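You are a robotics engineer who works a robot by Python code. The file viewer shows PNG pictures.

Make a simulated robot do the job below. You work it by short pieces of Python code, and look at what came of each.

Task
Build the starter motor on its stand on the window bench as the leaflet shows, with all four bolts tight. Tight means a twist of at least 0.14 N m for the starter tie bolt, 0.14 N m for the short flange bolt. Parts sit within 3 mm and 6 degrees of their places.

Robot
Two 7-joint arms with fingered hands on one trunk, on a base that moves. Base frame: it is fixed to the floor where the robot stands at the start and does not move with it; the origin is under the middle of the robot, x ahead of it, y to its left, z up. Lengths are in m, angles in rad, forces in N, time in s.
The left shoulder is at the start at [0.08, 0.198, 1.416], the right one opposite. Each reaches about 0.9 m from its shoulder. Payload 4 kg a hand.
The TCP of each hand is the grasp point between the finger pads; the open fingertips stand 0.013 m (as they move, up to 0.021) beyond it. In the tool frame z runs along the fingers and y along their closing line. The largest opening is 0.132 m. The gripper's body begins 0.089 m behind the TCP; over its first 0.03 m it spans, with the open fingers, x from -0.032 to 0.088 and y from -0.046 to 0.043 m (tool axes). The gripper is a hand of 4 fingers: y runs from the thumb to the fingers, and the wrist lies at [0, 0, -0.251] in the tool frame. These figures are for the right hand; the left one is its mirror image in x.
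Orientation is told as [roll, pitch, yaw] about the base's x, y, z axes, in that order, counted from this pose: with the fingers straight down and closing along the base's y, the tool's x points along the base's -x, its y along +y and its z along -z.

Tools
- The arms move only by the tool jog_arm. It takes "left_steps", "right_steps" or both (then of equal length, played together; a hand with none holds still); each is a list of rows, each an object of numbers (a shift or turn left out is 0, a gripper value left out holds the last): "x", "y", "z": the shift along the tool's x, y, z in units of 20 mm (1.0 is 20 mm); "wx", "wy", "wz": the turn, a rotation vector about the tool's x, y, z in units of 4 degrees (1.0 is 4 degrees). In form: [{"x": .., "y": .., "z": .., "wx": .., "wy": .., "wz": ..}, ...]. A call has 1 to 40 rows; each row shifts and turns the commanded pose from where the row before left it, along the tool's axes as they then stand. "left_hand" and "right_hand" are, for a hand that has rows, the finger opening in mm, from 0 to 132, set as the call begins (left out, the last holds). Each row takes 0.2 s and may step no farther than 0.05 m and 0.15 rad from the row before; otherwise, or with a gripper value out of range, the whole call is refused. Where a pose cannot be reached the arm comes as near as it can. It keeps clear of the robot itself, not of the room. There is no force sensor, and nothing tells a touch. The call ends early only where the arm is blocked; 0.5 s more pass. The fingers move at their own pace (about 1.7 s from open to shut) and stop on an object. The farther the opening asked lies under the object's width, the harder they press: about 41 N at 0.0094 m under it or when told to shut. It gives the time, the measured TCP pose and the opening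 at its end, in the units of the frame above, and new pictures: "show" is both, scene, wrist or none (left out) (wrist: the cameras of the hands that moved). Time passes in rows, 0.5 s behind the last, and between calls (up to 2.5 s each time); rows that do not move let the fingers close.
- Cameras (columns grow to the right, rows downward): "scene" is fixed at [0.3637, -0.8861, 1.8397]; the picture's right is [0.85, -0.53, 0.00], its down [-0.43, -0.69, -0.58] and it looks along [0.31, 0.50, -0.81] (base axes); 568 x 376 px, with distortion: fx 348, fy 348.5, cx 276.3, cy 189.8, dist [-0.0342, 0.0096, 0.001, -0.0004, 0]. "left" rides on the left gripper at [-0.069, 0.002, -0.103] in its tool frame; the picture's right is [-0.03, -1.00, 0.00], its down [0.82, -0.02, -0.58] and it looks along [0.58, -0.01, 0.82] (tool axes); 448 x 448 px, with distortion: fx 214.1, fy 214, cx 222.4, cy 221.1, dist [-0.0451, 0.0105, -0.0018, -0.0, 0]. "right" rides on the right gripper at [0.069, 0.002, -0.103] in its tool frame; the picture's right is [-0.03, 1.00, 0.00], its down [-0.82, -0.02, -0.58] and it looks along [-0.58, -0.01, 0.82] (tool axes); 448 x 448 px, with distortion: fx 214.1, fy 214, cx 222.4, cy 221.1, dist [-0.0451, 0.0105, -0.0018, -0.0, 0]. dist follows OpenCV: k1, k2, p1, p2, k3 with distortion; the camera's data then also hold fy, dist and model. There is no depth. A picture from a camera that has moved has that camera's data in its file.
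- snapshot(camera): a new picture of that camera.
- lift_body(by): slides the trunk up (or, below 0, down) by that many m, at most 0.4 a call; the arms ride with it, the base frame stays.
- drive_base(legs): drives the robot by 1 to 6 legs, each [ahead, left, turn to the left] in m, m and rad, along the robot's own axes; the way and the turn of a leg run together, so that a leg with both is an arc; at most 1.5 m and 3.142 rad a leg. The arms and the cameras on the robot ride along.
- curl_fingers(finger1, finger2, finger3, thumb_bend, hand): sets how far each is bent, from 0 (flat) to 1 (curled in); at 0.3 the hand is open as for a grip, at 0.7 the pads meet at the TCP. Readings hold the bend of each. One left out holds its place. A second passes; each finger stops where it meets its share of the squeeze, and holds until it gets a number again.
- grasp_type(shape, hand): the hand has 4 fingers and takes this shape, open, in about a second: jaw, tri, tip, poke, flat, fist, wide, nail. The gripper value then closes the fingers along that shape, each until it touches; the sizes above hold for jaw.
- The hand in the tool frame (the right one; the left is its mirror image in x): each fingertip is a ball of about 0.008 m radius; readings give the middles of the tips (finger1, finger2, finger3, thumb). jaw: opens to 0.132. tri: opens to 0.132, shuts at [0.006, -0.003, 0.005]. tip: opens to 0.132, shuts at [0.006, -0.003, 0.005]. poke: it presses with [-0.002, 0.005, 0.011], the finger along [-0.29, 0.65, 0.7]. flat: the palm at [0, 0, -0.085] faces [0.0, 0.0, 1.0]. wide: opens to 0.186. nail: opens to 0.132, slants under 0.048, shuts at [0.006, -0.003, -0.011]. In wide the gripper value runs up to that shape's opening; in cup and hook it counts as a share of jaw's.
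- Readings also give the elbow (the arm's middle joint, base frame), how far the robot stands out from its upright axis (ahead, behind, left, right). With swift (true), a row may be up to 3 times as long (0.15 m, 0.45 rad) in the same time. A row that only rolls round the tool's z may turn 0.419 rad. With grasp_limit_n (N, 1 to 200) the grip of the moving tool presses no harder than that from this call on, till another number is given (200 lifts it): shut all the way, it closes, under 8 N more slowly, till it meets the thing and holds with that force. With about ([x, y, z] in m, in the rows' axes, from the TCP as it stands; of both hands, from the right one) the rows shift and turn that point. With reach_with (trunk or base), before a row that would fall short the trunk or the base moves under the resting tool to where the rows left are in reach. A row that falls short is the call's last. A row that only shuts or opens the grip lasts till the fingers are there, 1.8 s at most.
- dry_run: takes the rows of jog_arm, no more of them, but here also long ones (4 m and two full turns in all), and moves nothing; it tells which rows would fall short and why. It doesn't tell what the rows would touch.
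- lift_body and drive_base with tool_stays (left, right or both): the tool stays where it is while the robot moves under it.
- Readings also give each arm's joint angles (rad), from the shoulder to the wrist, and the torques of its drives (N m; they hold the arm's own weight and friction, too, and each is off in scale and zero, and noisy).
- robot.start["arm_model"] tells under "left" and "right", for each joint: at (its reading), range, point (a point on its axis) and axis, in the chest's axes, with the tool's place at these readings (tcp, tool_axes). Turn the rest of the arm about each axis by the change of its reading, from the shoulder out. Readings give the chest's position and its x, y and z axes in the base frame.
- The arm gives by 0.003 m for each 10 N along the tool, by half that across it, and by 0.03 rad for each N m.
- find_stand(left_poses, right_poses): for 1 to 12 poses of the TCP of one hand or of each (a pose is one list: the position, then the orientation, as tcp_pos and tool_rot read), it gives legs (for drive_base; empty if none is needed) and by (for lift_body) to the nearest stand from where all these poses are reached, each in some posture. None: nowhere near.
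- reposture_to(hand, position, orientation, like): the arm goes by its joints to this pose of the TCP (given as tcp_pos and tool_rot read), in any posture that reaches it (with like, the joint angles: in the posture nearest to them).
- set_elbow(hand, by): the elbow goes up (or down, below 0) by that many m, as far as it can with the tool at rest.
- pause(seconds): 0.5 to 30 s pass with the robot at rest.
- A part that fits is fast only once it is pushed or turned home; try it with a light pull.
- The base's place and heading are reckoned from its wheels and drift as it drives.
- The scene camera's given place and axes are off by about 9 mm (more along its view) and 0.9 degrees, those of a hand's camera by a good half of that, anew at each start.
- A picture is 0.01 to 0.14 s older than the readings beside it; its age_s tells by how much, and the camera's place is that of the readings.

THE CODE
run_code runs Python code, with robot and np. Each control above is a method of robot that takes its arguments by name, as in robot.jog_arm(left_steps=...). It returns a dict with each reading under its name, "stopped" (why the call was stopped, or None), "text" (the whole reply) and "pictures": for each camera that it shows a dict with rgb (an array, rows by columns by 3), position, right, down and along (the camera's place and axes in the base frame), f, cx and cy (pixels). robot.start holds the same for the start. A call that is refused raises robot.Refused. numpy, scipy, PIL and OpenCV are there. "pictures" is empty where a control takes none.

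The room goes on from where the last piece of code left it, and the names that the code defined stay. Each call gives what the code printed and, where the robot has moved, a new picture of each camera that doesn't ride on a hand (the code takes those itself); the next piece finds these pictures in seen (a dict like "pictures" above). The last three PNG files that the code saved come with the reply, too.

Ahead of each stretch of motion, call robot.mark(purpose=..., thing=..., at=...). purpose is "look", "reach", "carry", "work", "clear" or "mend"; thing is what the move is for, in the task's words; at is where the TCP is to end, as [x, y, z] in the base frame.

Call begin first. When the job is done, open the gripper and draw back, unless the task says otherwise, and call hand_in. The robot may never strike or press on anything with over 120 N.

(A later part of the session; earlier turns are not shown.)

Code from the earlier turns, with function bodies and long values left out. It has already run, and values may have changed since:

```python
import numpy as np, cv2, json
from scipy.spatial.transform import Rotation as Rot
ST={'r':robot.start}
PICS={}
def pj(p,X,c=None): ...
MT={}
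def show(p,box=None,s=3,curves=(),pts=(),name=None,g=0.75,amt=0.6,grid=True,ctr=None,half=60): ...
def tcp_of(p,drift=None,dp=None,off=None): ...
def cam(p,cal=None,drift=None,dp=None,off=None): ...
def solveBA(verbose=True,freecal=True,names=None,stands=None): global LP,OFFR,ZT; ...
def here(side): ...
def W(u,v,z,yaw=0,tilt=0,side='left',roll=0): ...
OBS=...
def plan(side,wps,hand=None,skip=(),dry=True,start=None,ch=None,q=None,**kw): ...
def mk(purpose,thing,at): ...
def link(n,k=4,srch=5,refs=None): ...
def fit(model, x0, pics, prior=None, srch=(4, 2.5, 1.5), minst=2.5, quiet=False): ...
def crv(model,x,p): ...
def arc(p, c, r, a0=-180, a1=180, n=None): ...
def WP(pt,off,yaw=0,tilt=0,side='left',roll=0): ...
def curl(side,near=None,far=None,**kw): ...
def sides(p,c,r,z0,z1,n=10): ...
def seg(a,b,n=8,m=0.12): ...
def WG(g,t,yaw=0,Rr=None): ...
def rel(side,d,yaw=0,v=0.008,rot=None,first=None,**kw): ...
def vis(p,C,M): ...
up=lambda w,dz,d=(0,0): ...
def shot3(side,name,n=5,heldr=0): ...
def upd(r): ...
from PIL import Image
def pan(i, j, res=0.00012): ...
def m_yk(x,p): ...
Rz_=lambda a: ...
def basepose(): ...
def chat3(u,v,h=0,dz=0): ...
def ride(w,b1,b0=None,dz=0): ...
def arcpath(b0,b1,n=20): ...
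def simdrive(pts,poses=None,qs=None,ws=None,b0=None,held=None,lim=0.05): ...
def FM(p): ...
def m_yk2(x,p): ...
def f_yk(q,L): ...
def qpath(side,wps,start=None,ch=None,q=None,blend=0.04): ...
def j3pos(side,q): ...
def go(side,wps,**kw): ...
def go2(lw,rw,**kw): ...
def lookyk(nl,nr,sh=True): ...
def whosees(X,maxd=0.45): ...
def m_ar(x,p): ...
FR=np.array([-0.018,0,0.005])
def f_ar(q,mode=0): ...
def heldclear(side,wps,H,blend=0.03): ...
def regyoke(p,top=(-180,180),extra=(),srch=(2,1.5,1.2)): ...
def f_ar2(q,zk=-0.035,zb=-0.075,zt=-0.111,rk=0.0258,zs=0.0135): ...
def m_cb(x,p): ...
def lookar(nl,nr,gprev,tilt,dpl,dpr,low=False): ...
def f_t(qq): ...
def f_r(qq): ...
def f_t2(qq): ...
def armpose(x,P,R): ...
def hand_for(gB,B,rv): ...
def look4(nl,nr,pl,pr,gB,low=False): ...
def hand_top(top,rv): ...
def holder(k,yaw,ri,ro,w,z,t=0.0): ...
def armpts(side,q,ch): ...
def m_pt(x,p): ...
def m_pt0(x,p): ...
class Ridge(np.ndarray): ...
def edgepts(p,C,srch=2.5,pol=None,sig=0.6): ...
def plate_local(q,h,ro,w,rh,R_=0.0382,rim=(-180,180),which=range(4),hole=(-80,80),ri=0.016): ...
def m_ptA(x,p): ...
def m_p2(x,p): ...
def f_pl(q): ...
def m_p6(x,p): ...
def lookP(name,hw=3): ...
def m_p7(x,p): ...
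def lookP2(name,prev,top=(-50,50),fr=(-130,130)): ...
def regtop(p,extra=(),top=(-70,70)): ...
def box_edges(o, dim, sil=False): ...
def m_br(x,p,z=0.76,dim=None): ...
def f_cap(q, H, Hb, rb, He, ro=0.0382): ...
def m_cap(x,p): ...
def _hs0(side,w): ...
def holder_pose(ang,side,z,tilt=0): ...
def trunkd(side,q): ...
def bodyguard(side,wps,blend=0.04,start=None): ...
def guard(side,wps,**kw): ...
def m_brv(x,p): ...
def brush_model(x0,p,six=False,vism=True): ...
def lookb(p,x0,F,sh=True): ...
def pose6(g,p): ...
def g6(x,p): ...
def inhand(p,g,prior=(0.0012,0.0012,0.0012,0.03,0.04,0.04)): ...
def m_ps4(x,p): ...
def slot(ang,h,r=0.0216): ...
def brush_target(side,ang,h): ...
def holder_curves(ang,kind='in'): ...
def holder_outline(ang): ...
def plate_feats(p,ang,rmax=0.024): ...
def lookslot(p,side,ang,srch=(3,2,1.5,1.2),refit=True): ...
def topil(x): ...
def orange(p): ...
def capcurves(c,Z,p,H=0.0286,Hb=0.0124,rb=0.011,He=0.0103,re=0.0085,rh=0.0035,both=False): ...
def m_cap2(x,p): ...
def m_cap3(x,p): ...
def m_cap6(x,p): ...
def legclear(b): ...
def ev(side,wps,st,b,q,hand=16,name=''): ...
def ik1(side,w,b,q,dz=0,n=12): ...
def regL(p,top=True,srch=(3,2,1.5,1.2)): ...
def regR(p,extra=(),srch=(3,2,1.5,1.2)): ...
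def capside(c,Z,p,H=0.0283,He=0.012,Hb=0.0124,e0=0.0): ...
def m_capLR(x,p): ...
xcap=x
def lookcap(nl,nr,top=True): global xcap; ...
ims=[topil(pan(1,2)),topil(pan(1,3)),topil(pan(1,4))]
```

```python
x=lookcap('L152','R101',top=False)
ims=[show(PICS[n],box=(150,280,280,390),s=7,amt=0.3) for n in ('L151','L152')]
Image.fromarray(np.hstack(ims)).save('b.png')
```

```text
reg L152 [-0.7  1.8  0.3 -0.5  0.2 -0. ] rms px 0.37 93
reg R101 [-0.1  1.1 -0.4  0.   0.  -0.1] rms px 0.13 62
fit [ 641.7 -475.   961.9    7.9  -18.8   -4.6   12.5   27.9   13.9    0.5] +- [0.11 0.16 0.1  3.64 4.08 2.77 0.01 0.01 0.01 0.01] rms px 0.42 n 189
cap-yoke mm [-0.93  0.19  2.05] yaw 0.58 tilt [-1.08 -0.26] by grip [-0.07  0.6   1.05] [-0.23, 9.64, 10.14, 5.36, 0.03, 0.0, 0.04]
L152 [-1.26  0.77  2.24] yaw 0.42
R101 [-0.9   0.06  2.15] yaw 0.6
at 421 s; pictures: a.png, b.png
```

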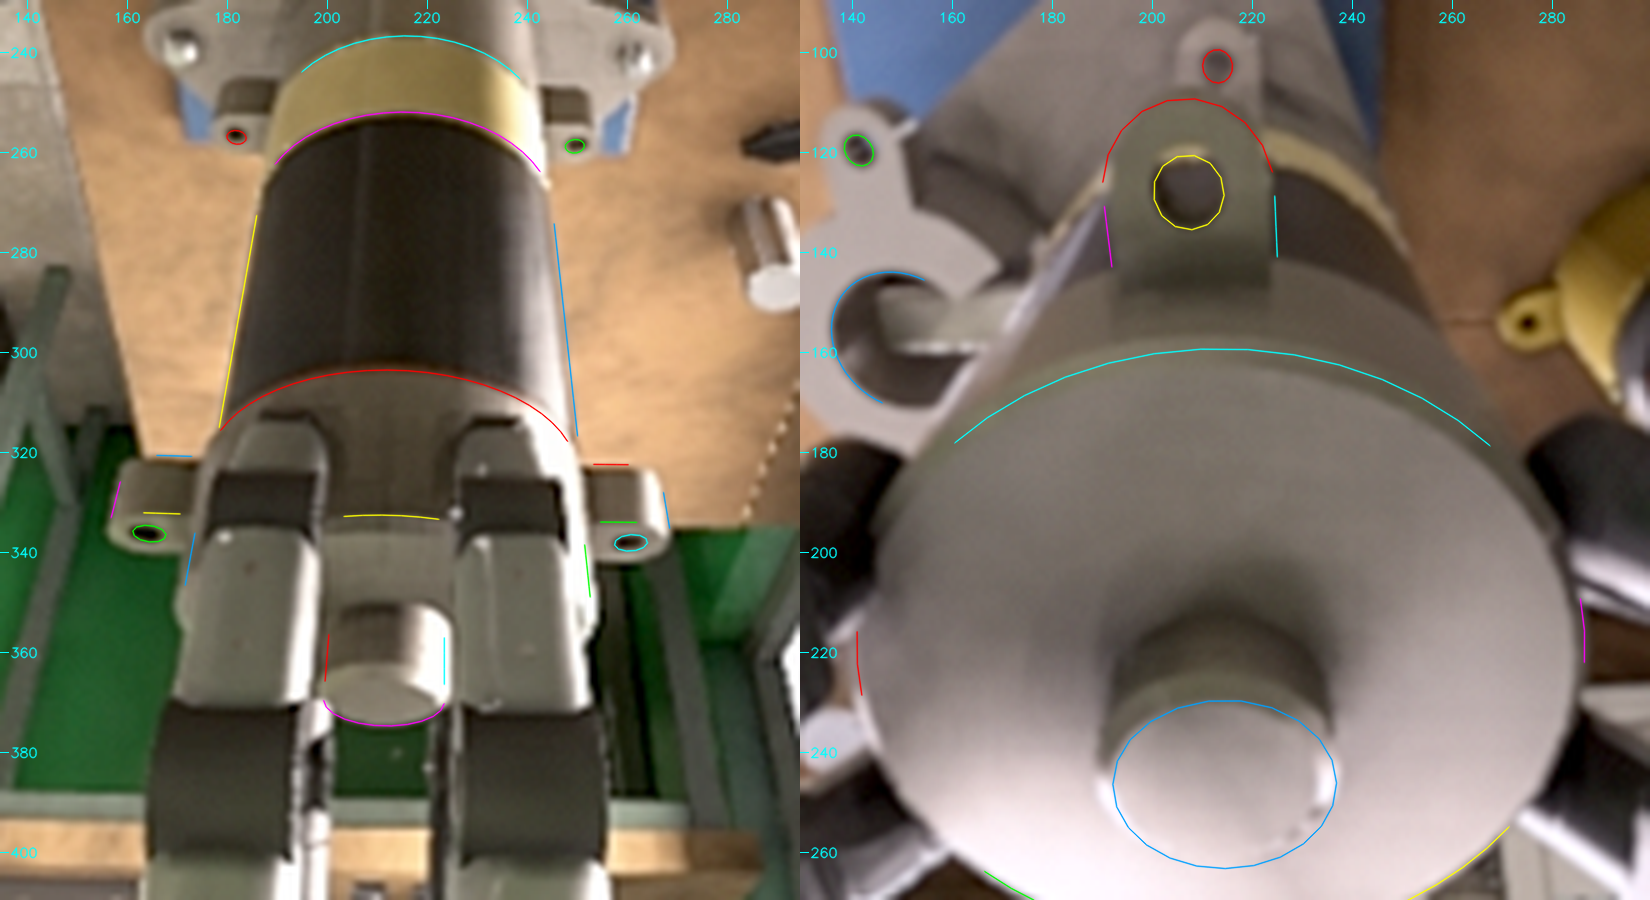

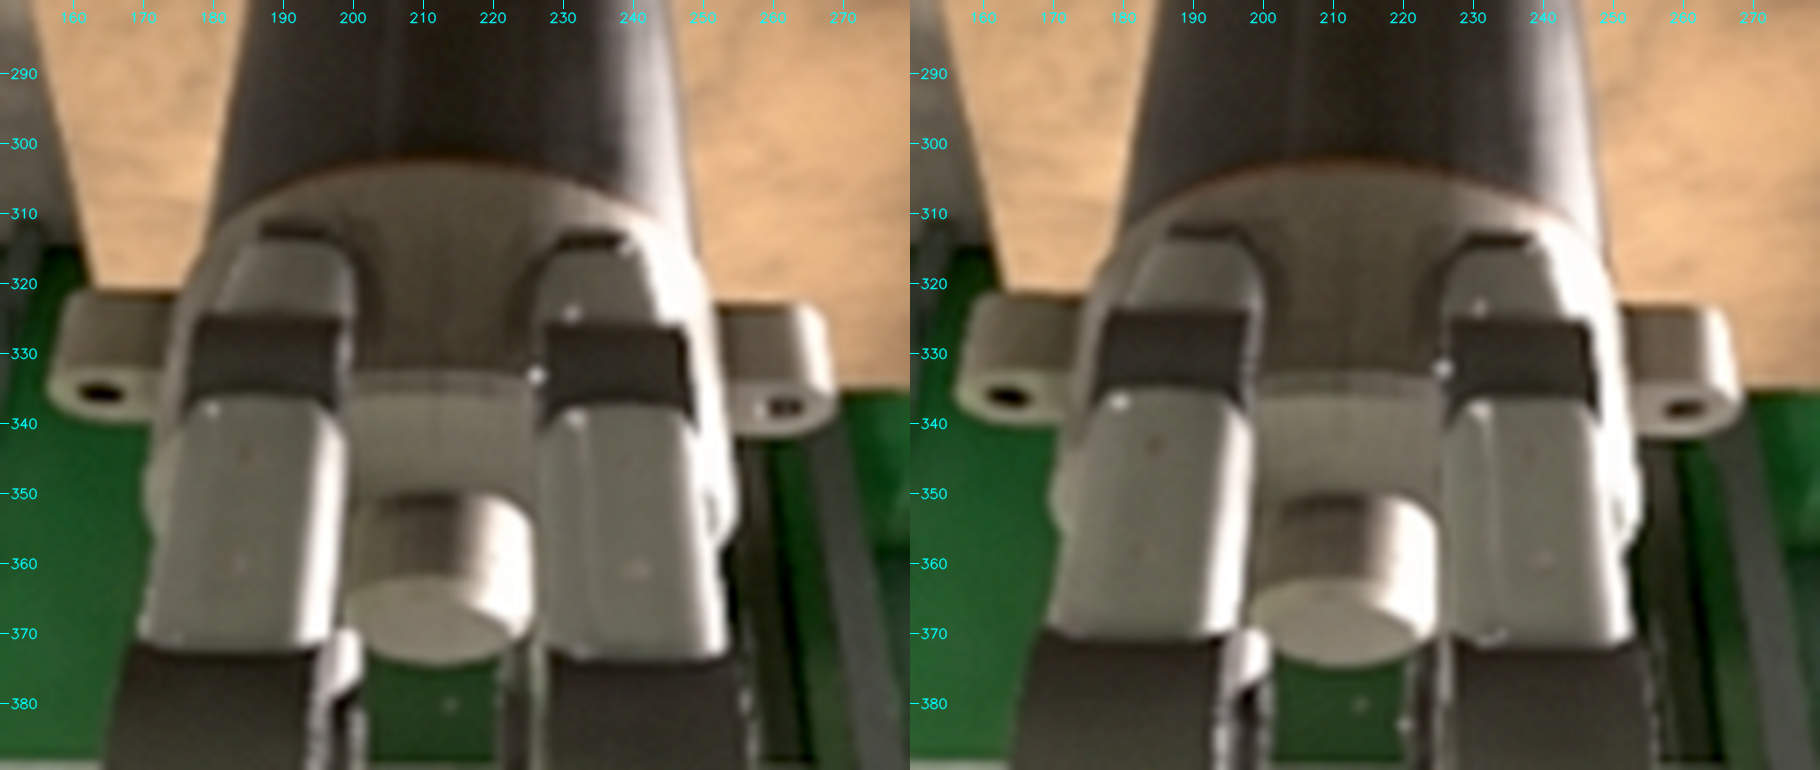

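```python
CAP=np.array([0.6420,-0.4750,0.9625]); CAPY=np.degrees(xcap[3])
OBS['motor']=('cyl',0.6423,-0.4751,0.040,0.991); OBS['comm']=('cyl',0.6423,-0.4751,0.012,1.005)
OBS['ear1']=('cyl',0.594,-0.4752,0.0085,0.975); OBS['ear2']=('cyl',0.690,-0.4752,0.0085,0.975)
mk('clear','end cap',here('right')[0]+[0,0,0.04])
r=upd(robot.jog_arm(right_steps=[{'z':0.},{'z':0.}],right_hand=82.)); print(r['right_fingertips'],r['t'])
T2=np.array([0.930,-0.847,0.888]); T1=np.array([0.930,-0.806,0.888])
hv=WP(T2+[0,0,0.03],FR,90,0,'right')
rw=[up(here('right'),0.045),W(0.76,-0.62,1.02,35,0,'right'),up(hv,0.03,(-0.02,0)),hv]
print(guard('right',rw)); plan('right',rw,hand=82,blend=0.03);
show(PICS['R61'],ctr=T1+[0,-0.02,-0.04],half=75,s=6,name='a.png');
```

```text
[[0.0182, 0.0495, 0.0052], [-0.0185, 0.0485, 0.0049], [-0.0176, -0.0495, 0.0046], [0.0189, -0.049, 0.0049]] 422.8
0.128
right 16 rows; every row is in reach | close: {('hand', 'motor'): (0.004, 0), ('hand', 'comm'): (0.007, 9), ('hand', 'tiebolts'): (0.026, 54), ('hand', 'wall'): (0.029, 54)} of 55 | ik 0.0003 [ 0.59  0.54  0.55  0.37  2.6   1.76 -0.65]
a.png R61 box (0, 131, 150, 281) s 6
at 423 s; pictures: scene, a.png
```

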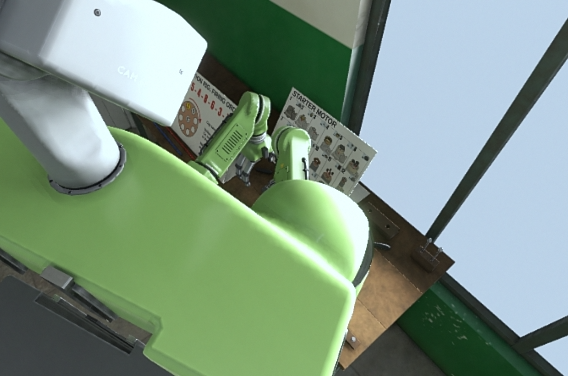

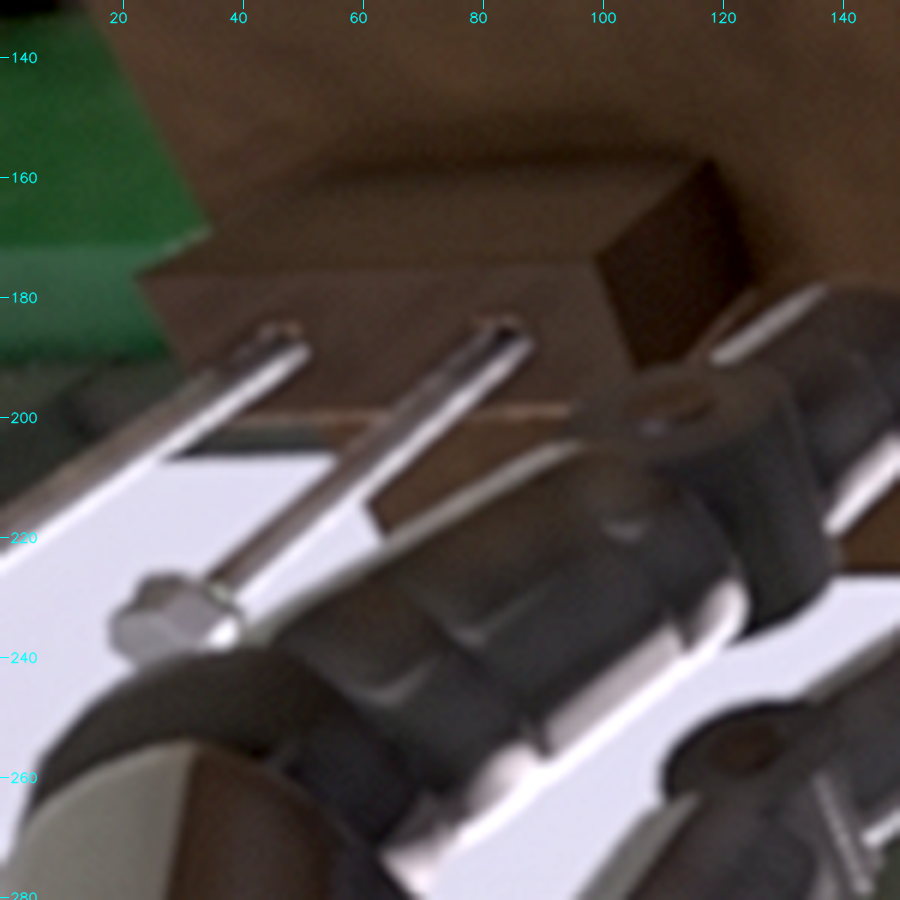

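```python
rw=[up(here('right'),0.058),W(0.76,-0.62,1.025,35,0,'right'),up(hv,0.03,(-0.025,0)),hv]
plan('right',rw+[up(hv,-0.033)],hand=82,blend=0.03);
mk('reach','starter tie bolt',hv[0]+[0,0,-0.033])
r=go('right',rw,blend=0.03,ramp=3.0)
```

```text
right 17 rows; every row is in reach | close: {('hand', 'motor'): (0.004, 0), ('hand', 'comm'): (0.018, 10), ('hand', 'tiebolts'): (0.015, 58), ('hand', 'wall'): (0.029, 59)} of 60 | ik 0.0003 [ 0.59  0.63  0.4   0.33  2.66  1.62 -0.6 ]
right 18 rows; at [ 0.9306 -0.8654  0.9217] err mm [ 0.6 -0.4 -1.3] deg [0.21 0.16 0.04] grip 0.0823 q [0.588, 0.532, 0.56, 0.374, 2.597, 1.766, -0.653] t 427.7
at 428 s; pictures: scene
```

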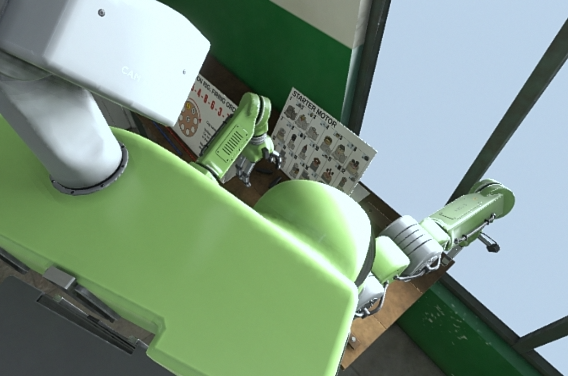

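```python
pr=shot3('right','R102',n=8); pl=shot3('left','L153',n=8)
Image.fromarray(np.hstack([show(pr,s=2,pts=[T1,T2]),show(pl,box=(140,230,290,380),s=6)[:896]])).save('a.png')
Image.fromarray(np.hstack([show(pr,ctr=T2,half=22,s=18),show(pr,ctr=T1,half=22,s=18)])).save('b.png')
```

```text
at 428 s; pictures: a.png, b.png
```

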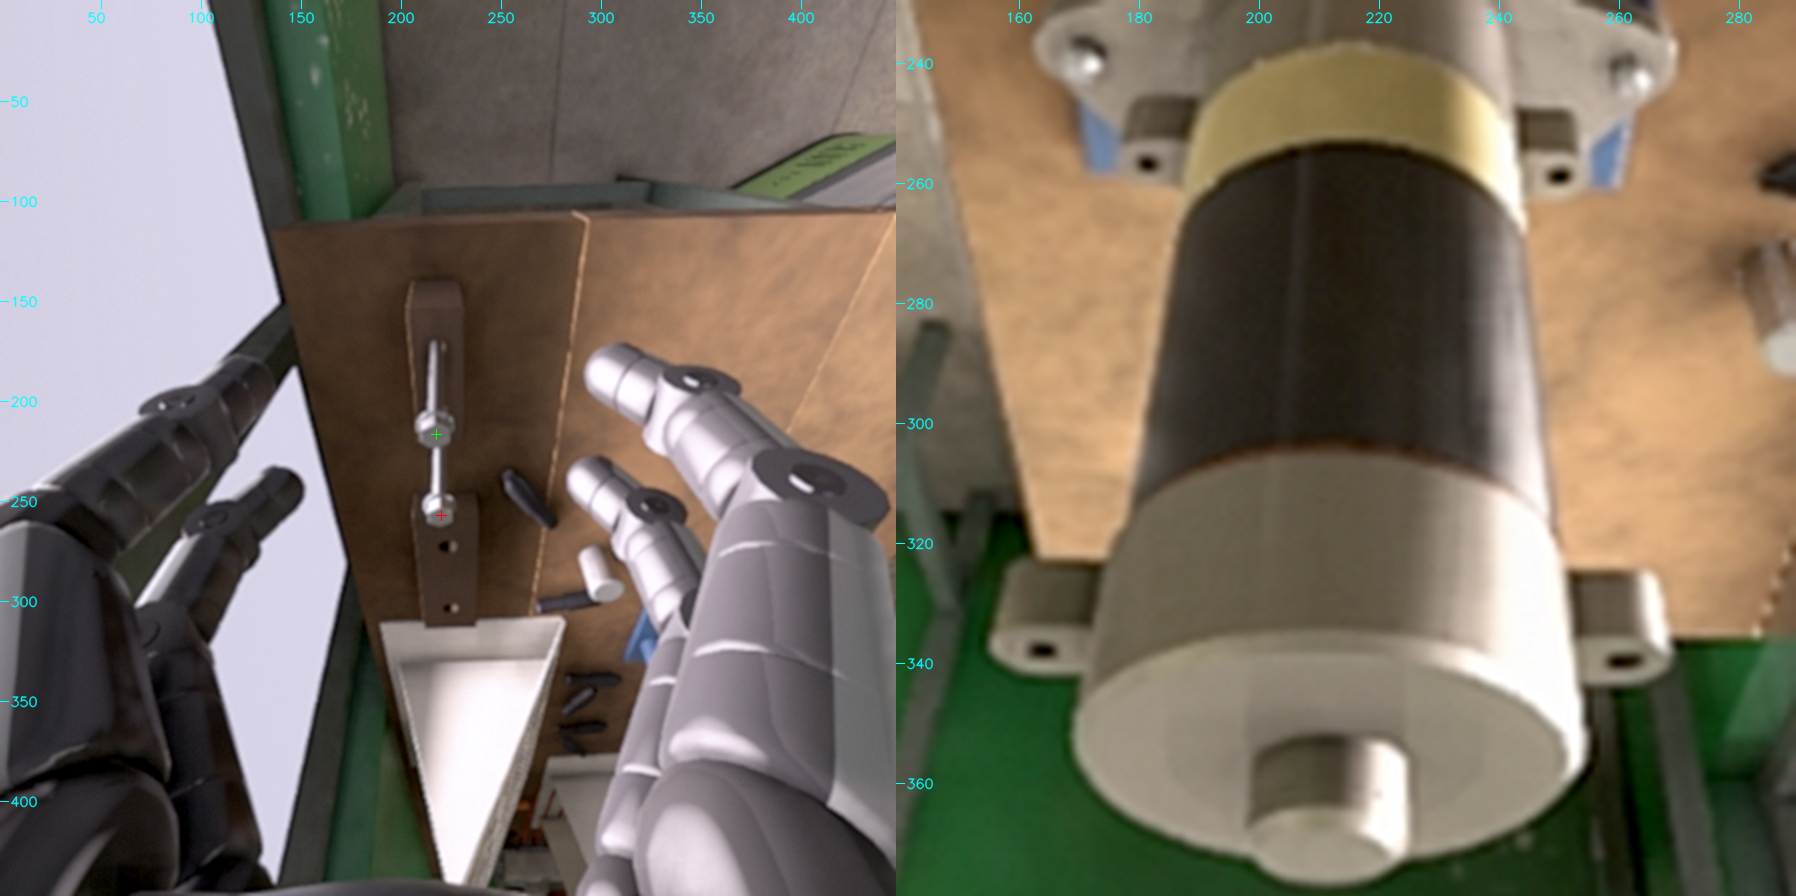

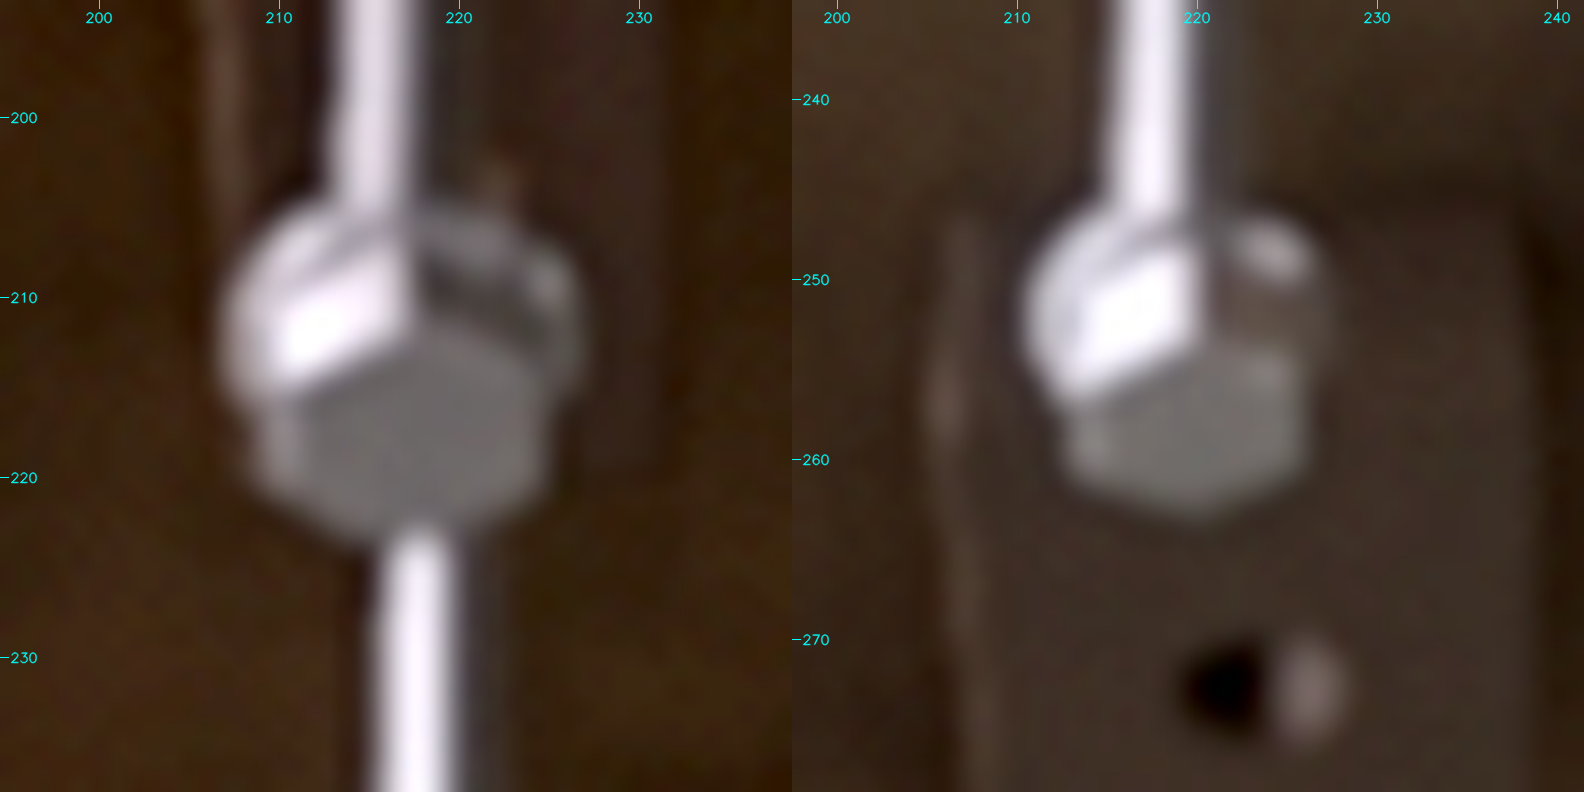

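```python
def bolt_curves(c,Z,p,af,hh,rf,tf,rs,L0=0.012,L1=0.07,tip=None,hexa=True):
    # origin: centre of head top; z up; flats normal along local x
    o=Z.T@(cam(p)[0]-c); q={'_o':o,'side':p['side']}; R_=af/np.sqrt(3); C=[]
    V=[np.array([R_*np.cos(a),R_*np.sin(a),0]) for a in np.radians(30+60*np.arange(7))]
    if hexa: C+=[seg(V[i],V[i+1],3,0.25) for i in range(6)]
    C+=[arc(q,[0,0,-hh-tf/2],rf,-100,100,14)]
    if L1>L0: C+=sides(q,[0,0,0],rs,-L1,-L0,12)
    if tip is not None: C+=[arc(q,[0,0,-tip],rs*0.9,-60,60,5)]
    return [k@Z.T+c for k in C]
def m_tb(x,p):
    C=[]
    for k in (0,1):
        C+=[vis(p,c,FM(p)) for c in bolt_curves(np.array([x[3*k],x[3*k+1],x[6]]),Rz_(x[3*k+2]),p,x[7],x[8],x[9],0.0015,x[10],0.016,0.04 if (p['name']=='R102' and k==1) else 0.085,hexa=p['name']=='R102')]
    return C
x0=np.array([T2[0],T2[1],0,T1[0],T1[1],0,0.888,0.011,0.006,0.0072,0.0028])
link('R102',4,6,{x for kk in MT for x in kk[1:]}-{'R102'}); solveBA(1,False,['R102'],[])
x=fit(m_tb,x0,[PICS[n] for n in ('R102','R61','R92','R94')],prior=[0.003,0.003,0.1,0.003,0.003,0.1,0.004,0.002,0.002,0.001,0.0005],srch=(3,2,1.5,1.2)); xtb=x
ims=[show(PICS['R102'],ctr=x[[0,1,6]]+[0,0.02,0],half=40,s=10,curves=crv(m_tb,x,PICS['R102']))]+[show(PICS[n],ctr=x[[3,4,6]]+[0,-0.02,-0.02],half=40,s=10,curves=crv(m_tb,x,PICS[n])) for n in ('R61',)]
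ims2=[show(PICS[n],ctr=x[[3,4,6]]+[0,-0.02,-0.04],half=40,s=10,curves=crv(m_tb,x,PICS[n])) for n in ('R92','R94')]
Image.fromarray(np.vstack([np.hstack(ims),np.hstack(ims2)])).save('a.png')
```

```text
R102 [ 0.   1.6 -0.4  1.6  0.2 -2.1]
fit [ 930.7 -847.4  -25.3  930.9 -807.7    2.4  891.8   11.     5.9    7.1    3.3] +- [ 0.1   0.19 79.91  0.12  0.26 81.22  0.32  0.25  0.38  0.15  0.09] rms px 0.36 n 255
at 428 s; pictures: a.png
```

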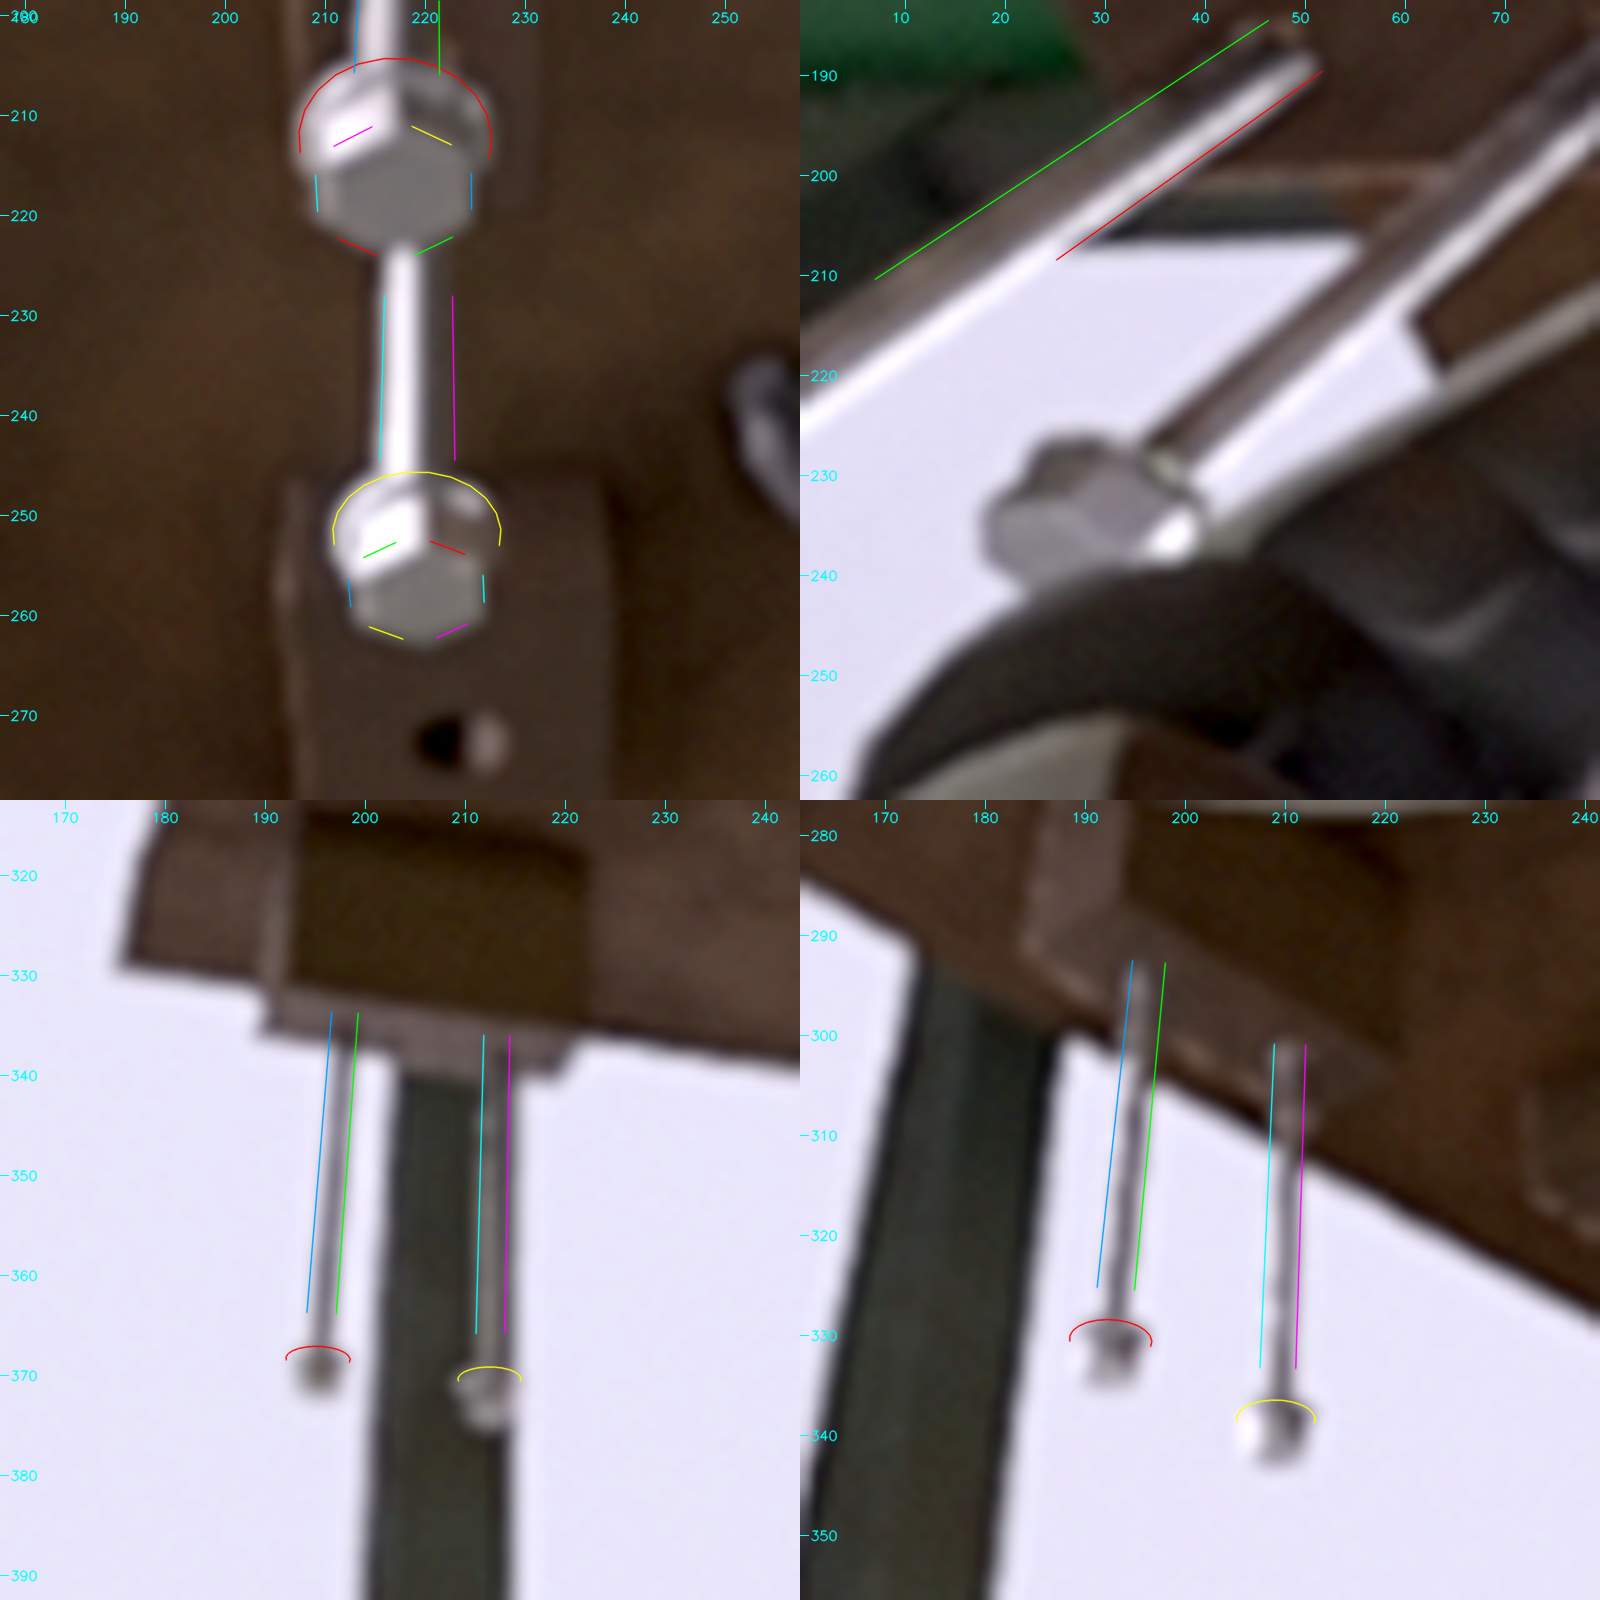

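```python
def m_tb(x,p):
    C=[]
    for k in (0,1):
        c=np.array([x[3*k],x[3*k+1],x[6]])
        cs=bolt_curves(c,Rz_(x[3*k+2]),p,x[7],x[8],x[9],0.0015,x[10],0.016,0.04 if (p['name']=='R102' and k==1) else 0.075,hexa=p['name'] in('R102','R61','R103'))
        if p['name']=='R61':
            if k==0: cs=cs[7:]
            for c_ in cs:
                uv=pj(p,c_); C.append((c_,((uv[:,1]<238-np.maximum(uv[:,0]-36,0)*0.55)&(uv[:,0]>3)).astype(float)))
        else: C+=[vis(p,c_,FM(p)) for c_ in cs]
    return C
x=fit(m_tb,xtb,[PICS[n] for n in ('R102','R61')],prior=[0.003,0.003,0.1,0.003,0.003,0.1,0.004,0.001,0.001,0.001,0.0003],srch=(3,2,1.5,1.2)); xtb2=x
ims=[show(PICS['R102'],ctr=x[[0,1,6]]+[0,0.02,0],half=40,s=10,curves=crv(m_tb,x,PICS['R102']))]+[show(PICS[n],ctr=x[[3,4,6]]+[0,0,-0.01],half=25,s=16,curves=crv(m_tb,x,PICS[n])) for n in ('R61',)]
Image.fromarray(np.hstack(ims)).save('a.png'); print(PICS['R61']['dp'],cam(PICS['R61'])[0])
```

```text
fit [ 930.7 -847.3  -59.3  931.  -807.1   -2.5  891.2   10.9    5.5    7.1    3.4] +- [ 0.1   0.19 79.48  0.11  0.17 77.9   0.2   0.23  0.35  0.16  0.08] rms px 0.33 n 152
[ 0.0001 -0.0005 -0.0003  0.0003 -0.0001 -0.0025] [ 0.8412 -0.6645  1.0047]
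at 428 s; pictures: a.png
```

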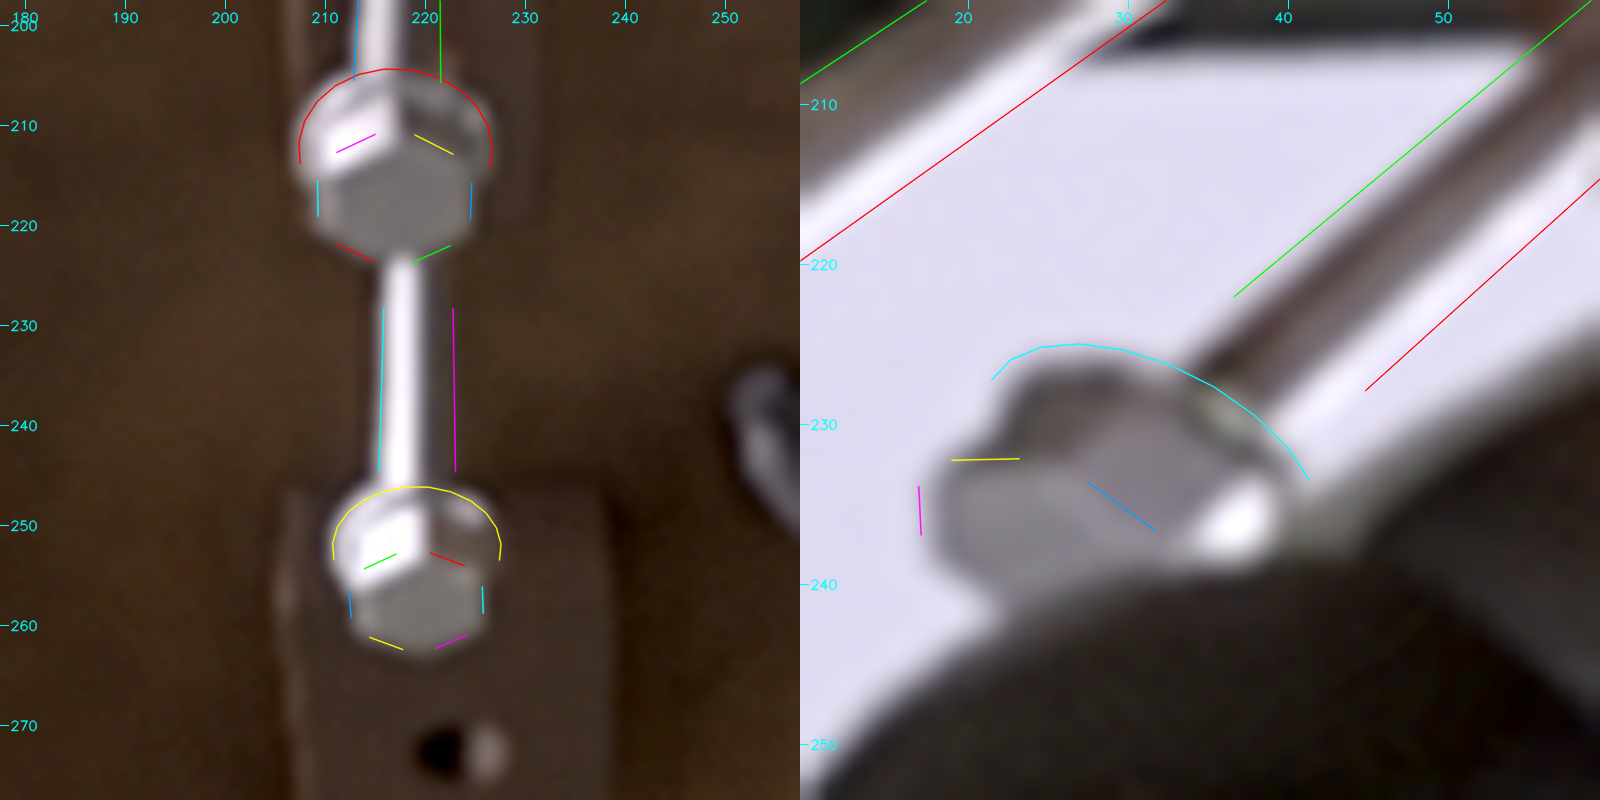

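```python
T2=xtb2[[0,1,6]].copy(); T1=xtb2[[3,4,6]].copy()
FRc=np.array([-0.0183,0,0.003])
gt=WP(T2+[0,0,-0.0157],FRc,90,0,'right')
OBS['tiebolts']=('cyl',T1[0],T1[1],0.0075,0.892)
plan('right',[gt],hand=24)
r=go('right',[gt],hand=24,v=0.01,grasp_limit_n=5)
```

```text
right 3 rows; every row is in reach | close: {('hand', 'tiebolts'): (0.029, 2)} of 5 | ik 0.0002 [ 0.59  0.66  0.34  0.33  2.67  1.58 -0.58]
right 7 rows; at [ 0.9296 -0.8667  0.8782] err mm [-1.1 -1.1 -0.4] deg [-0.11  0.12  0.05] grip 0.0237 q [0.59, 0.632, 0.361, 0.349, 2.663, 1.6, -0.583] t 430.1
at 430 s; pictures: scene
```

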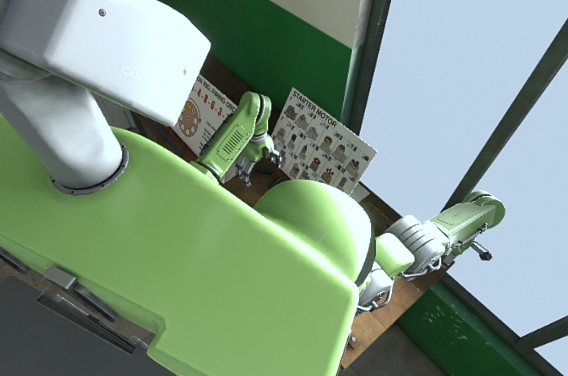

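```python
p=shot3('right','R103',n=8); refs={x for kk in MT for x in kk[1:]}-{'R103'}
print(link('R103',4,6,refs)); solveBA(1,False,['R103'],[])
x=fit(m_tb,xtb2,[PICS[n] for n in ('R102','R61','R103')],prior=[0.003,0.003,0.1,0.003,0.003,0.1,0.004,0.001,0.001,0.001,0.0003],srch=(3,2,1.5,1.2)); xtb3=x
y=fit(m_tb,x,[p],prior=[0.003,0.003,0.1,0.003,0.003,0.1,0.0002,0.0001,0.0001,0.0001,0.0001],srch=(2,1.5,1.2))
P,R=tcp_of(p); print('head in tool',(R.T@(y[[0,1,6]]-P)*1000).round(2),p['tips'])
Image.fromarray(np.hstack([show(p,ctr=y[[0,1,6]]+[0,0,-0.01],half=56,s=8,curves=crv(m_tb,y,p)),show(p,s=2)])).save('a.png')
```

```text
[('R102', 38, [-0.0, 1.0]), ('R2', 29, [0.3, 1.3]), ('L105', 5, [-0.3, 1.2]), ('R1', 11, [0.6, 1.1])]
R103 [-0.2  0.8 -0.3  0.6 -0.1 -1.9]
fit [ 930.8 -847.2  -55.8  931.  -807.2  -24.4  891.4   11.     5.7    7.1    3.3] +- [ 0.07  0.15 63.04  0.08  0.15 67.94  0.15  0.15  0.23  0.11  0.07] rms px 0.34 n 250
fit [ 930.8 -847.1  -43.5  931.  -807.2  -38.4  891.4   11.     5.7    7.1    3.3] +- [ 0.09  0.26 70.93  0.12  0.38 80.12  0.2   0.09  0.09  0.08  0.08] rms px 0.32 n 98
head in tool [-18.7   -1.33 -13.58] [[ 0.0179  0.0199  0.0054]
 [-0.0184  0.0185  0.0044]
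 [-0.0175 -0.0198  0.005 ]
 [ 0.0182 -0.0205  0.0051]]
at 430 s; pictures: a.png
```

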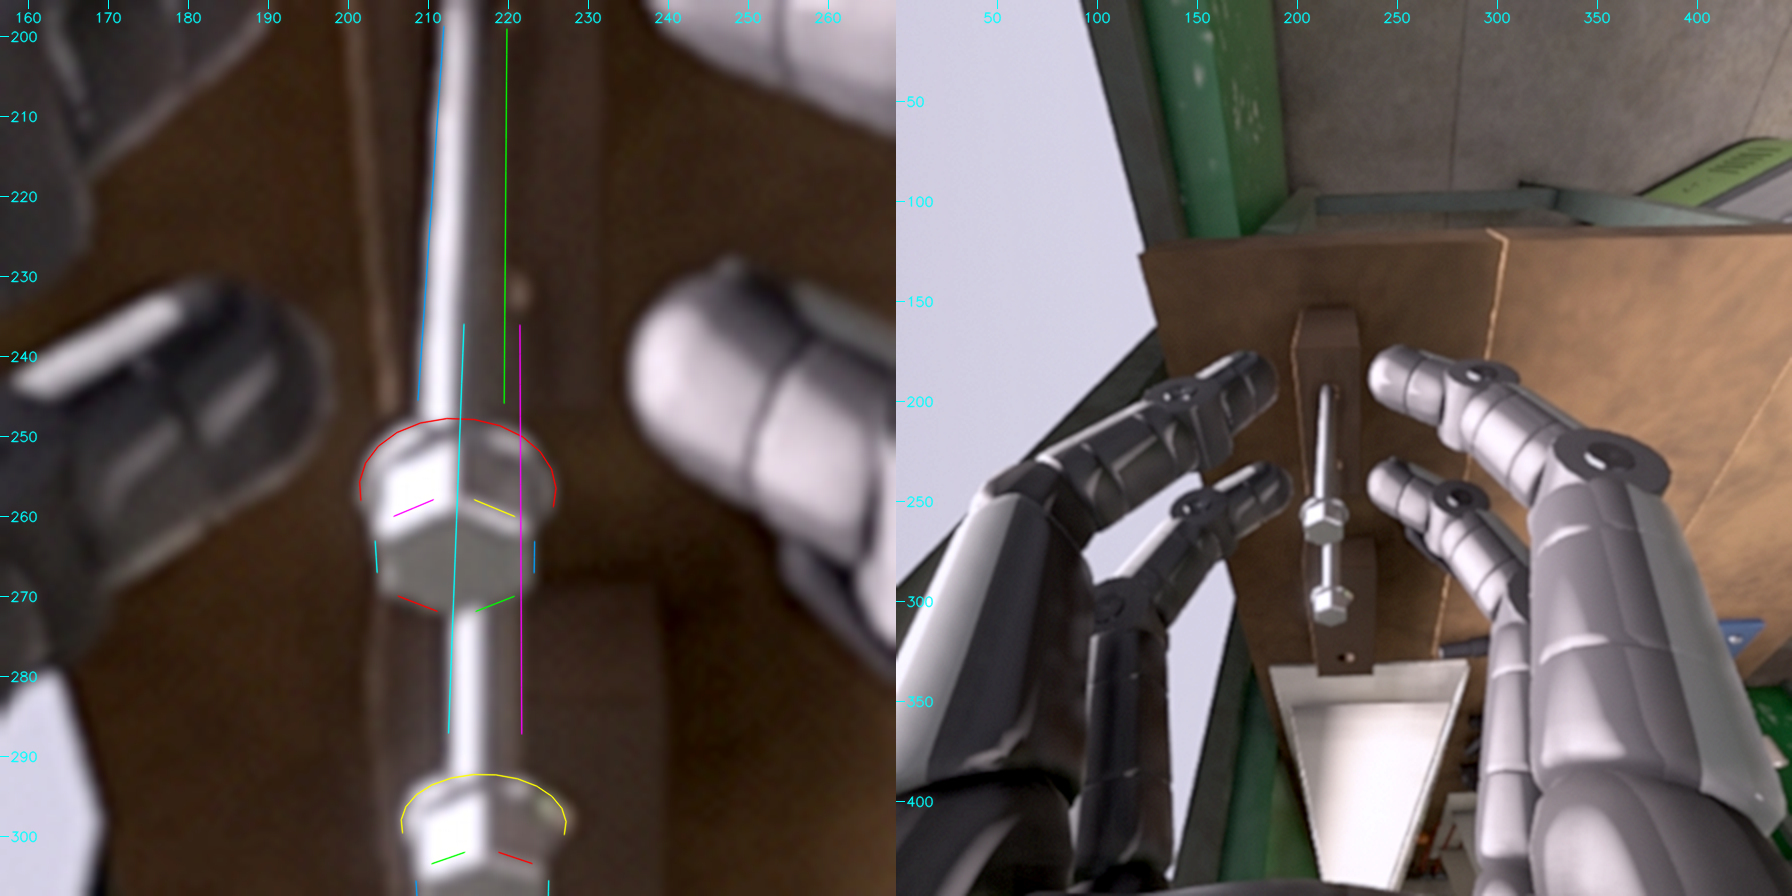

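```python
r=curl('right',far=0.74)
```

```text
right tips [[0.0179, 0.0199, 0.0054], [-0.0179, 0.0096, 0.003], [-0.018, -0.0099, 0.0029], [0.0182, -0.0205, 0.0051]] bend [0.63, 0.7, 0.7, 0.63] shape fingers grip 0.0245 t 431.4
at 431 s; pictures: scene
```

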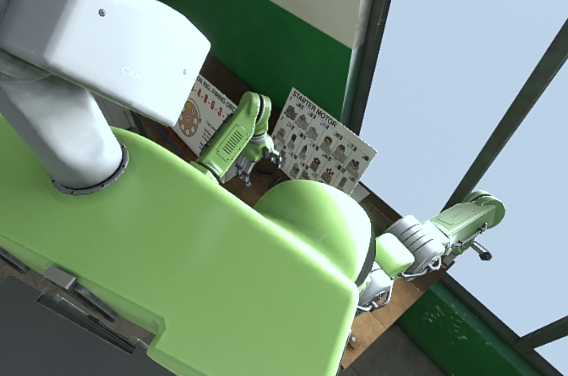

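```python
BOLT=dict(af=0.0107,hh=0.0058,rf=0.007,tf=0.0015,rs=0.0031)
def m_b6(L1,tip=None,L0=0.022,hexa=True):
    def m(x,p):
        Z=Rot.from_rotvec([x[4],x[5],0]).as_matrix()@Rz_(x[3])
        cs=bolt_curves(x[:3],Z,p,BOLT['af'],BOLT['hh'],BOLT['rf'],BOLT['tf'],BOLT['rs'],L0,L1,tip,hexa)
        return cs
    return m
p=shot3('right','R104',n=8); p['dp']=PICS['R103']['dp'].copy()
x0=np.r_[y[0],y[1],y[6],y[2],0,0]; m=m_b6(0.085)
x=fit(m,x0,[p],prior=[0.002,0.002,0.0005,0.1,0.01,0.01],srch=(3,2,1.5,1.2)); GT=g6(x,p); print('head in tool',(GT[0]*1000).round(2),'axis in tool',GT[1][:,2].round(4),p['tips'])
show(p,ctr=x[:3]+[0,0,-0.015],half=50,s=9,curves=crv(m,x,p),name='a.png');
HOLE={'near':np.array([0.5942,-0.4751,0.8627]),'far':np.array([0.6897,-0.4753,0.8627])}
LB=0.1305
ins=WG((GT[0],GT[1]),[0.594,-0.4752,0.975+LB+0.008],Rr=Rz_(x[3]-np.pi/2)); print(ins)
rw=[up(here('right'),0.065),W(0.85,-0.72,1.06,60,0,'right'),up(ins,0.004,(0.02,-0.07)),ins]
print(guard('right',rw)); plan('right',rw,hand=22,blend=0.03)
HT=np.array([np.r_[GT[0]+GT[1]@np.array([0,0,-z]),0.003] for z in np.linspace(0,LB-0.003,14)]); heldclear('right',rw,HT)
go2([here('left')],rw,test=True,blend=0.03)
```

```text
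fit [ 928.9 -846.9  891.5  -33.2   -0.7  -14.4] +- [ 0.12  0.48  0.45 71.38  9.86  3.53] rms px 0.32 n 44
head in tool [-18.67   0.38 -13.52] axis in tool [ 0.0006  0.0162 -0.9999] [[ 0.0179  0.0199  0.0054]
 [-0.0179  0.0096  0.003 ]
 [-0.018  -0.0099  0.0029]
 [ 0.0182 -0.0205  0.0051]]
a.png R104 box (166, 196, 266, 296) s 9
(array([ 0.5753, -0.4753,  1.1   ]), array([[-1.    ,  0.0022, -0.0005],
       [ 0.0022,  0.9999,  0.0162],
       [ 0.0006,  0.0162, -0.9999]]))
0.098
right 19 rows; every row is in reach | close: {('hand', 'tiebolts'): (0.029, 1)} of 65 | ik 0.0006 [-0.56 -0.44  1.54  0.98  1.86  2.86  1.32]
held clear {'tiebolts': (0.007, 20), 'bench': (0.006, 0), 'motor': (0.004, 126), 'ear1': (0.008, 127), 'comm': (0.032, 126)}
19 rows every row is in reach gap 0.061
at 431 s; pictures: scene, a.png
```

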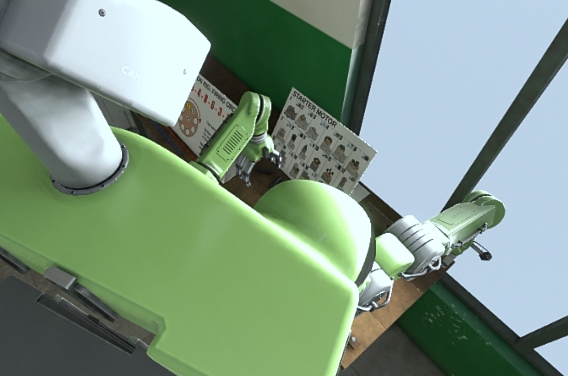

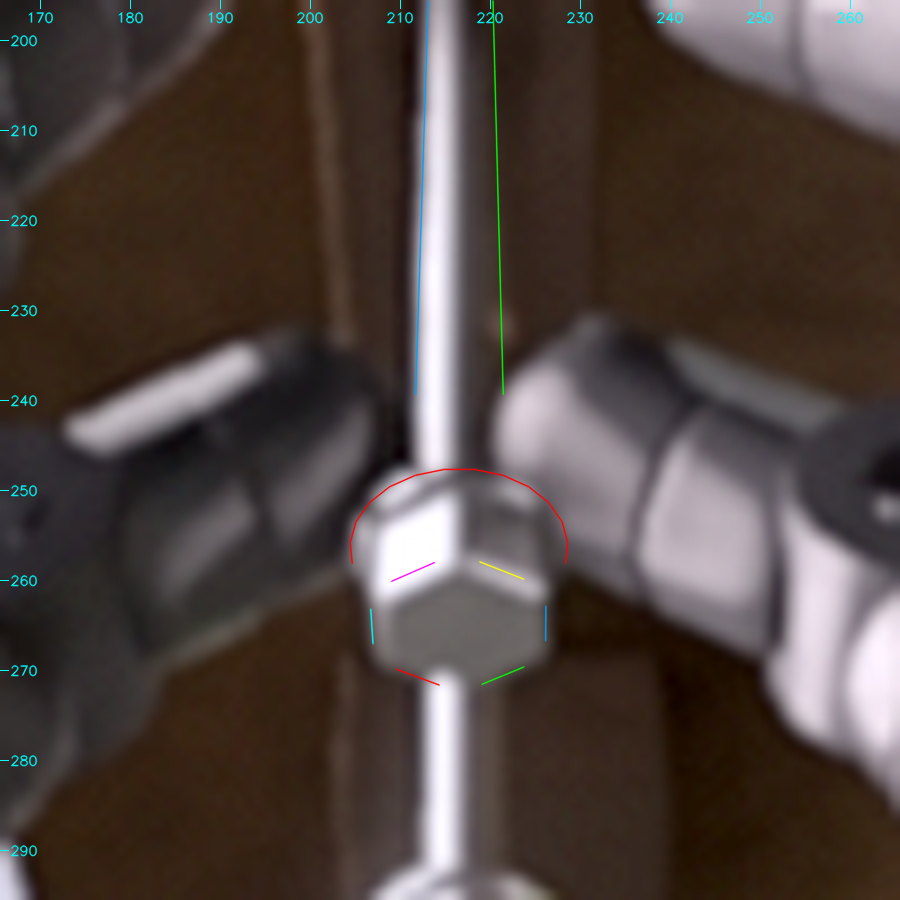

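```python
GT0=(GT[0],GT[1])
ins=WG(GT0,[0.5915,-0.4752,0.975+LB+0.008],Rr=Rz_(x[3]-np.pi/2))
rw=[up(here('right'),0.075),W(0.80,-0.74,1.07,55,0,'right'),up(ins,0.002,(0.028,-0.085)),up(ins,0.001,(0.0,-0.035)),ins]
print(guard('right',rw)); plan('right',rw,hand=22,blend=0.025); hc_=heldclear('right',rw,HT,blend=0.025)
```

```text
0.084
right 19 rows; every row is in reach | close: {('hand', 'tiebolts'): (0.029, 1)} of 65 | ik 0.0015 [-0.56 -0.45  1.54  0.98  1.86  2.86  1.33]
held clear {'tiebolts': (0.017, 20), 'bench': (0.006, 0), 'motor': (0.008, 129), 'ear1': (0.008, 127), 'comm': (0.036, 129)}
at 431 s; pictures: scene
```

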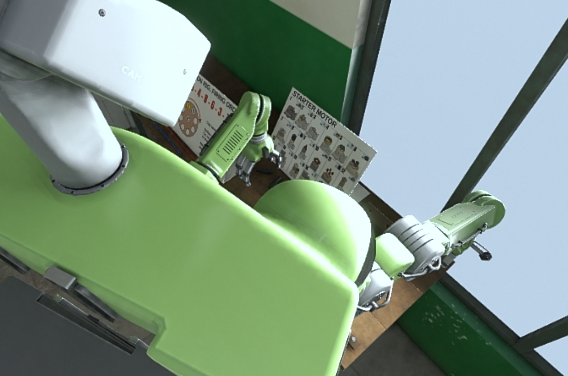

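```python
mk('carry','starter tie bolt',ins[0]+[0.003,0,-0.11])
r=go('right',rw,blend=0.025,ramp=3.0); print(r['right_fingertips'])
```

```text
right 20 rows; at [ 0.6256 -0.5838  1.093 ] err mm [  52.8 -108.5   -7. ] deg [ 0.15 -0.39  7.03] grip 0.0247 q [-0.253, -0.719, 1.602, 1.197, 1.84, 2.88, 0.878] t 435.7
[[0.0179, 0.0199, 0.0054], [-0.0184, 0.0089, 0.003], [-0.018, -0.0099, 0.0029], [0.0182, -0.0205, 0.0051]]
at 436 s; pictures: scene
```

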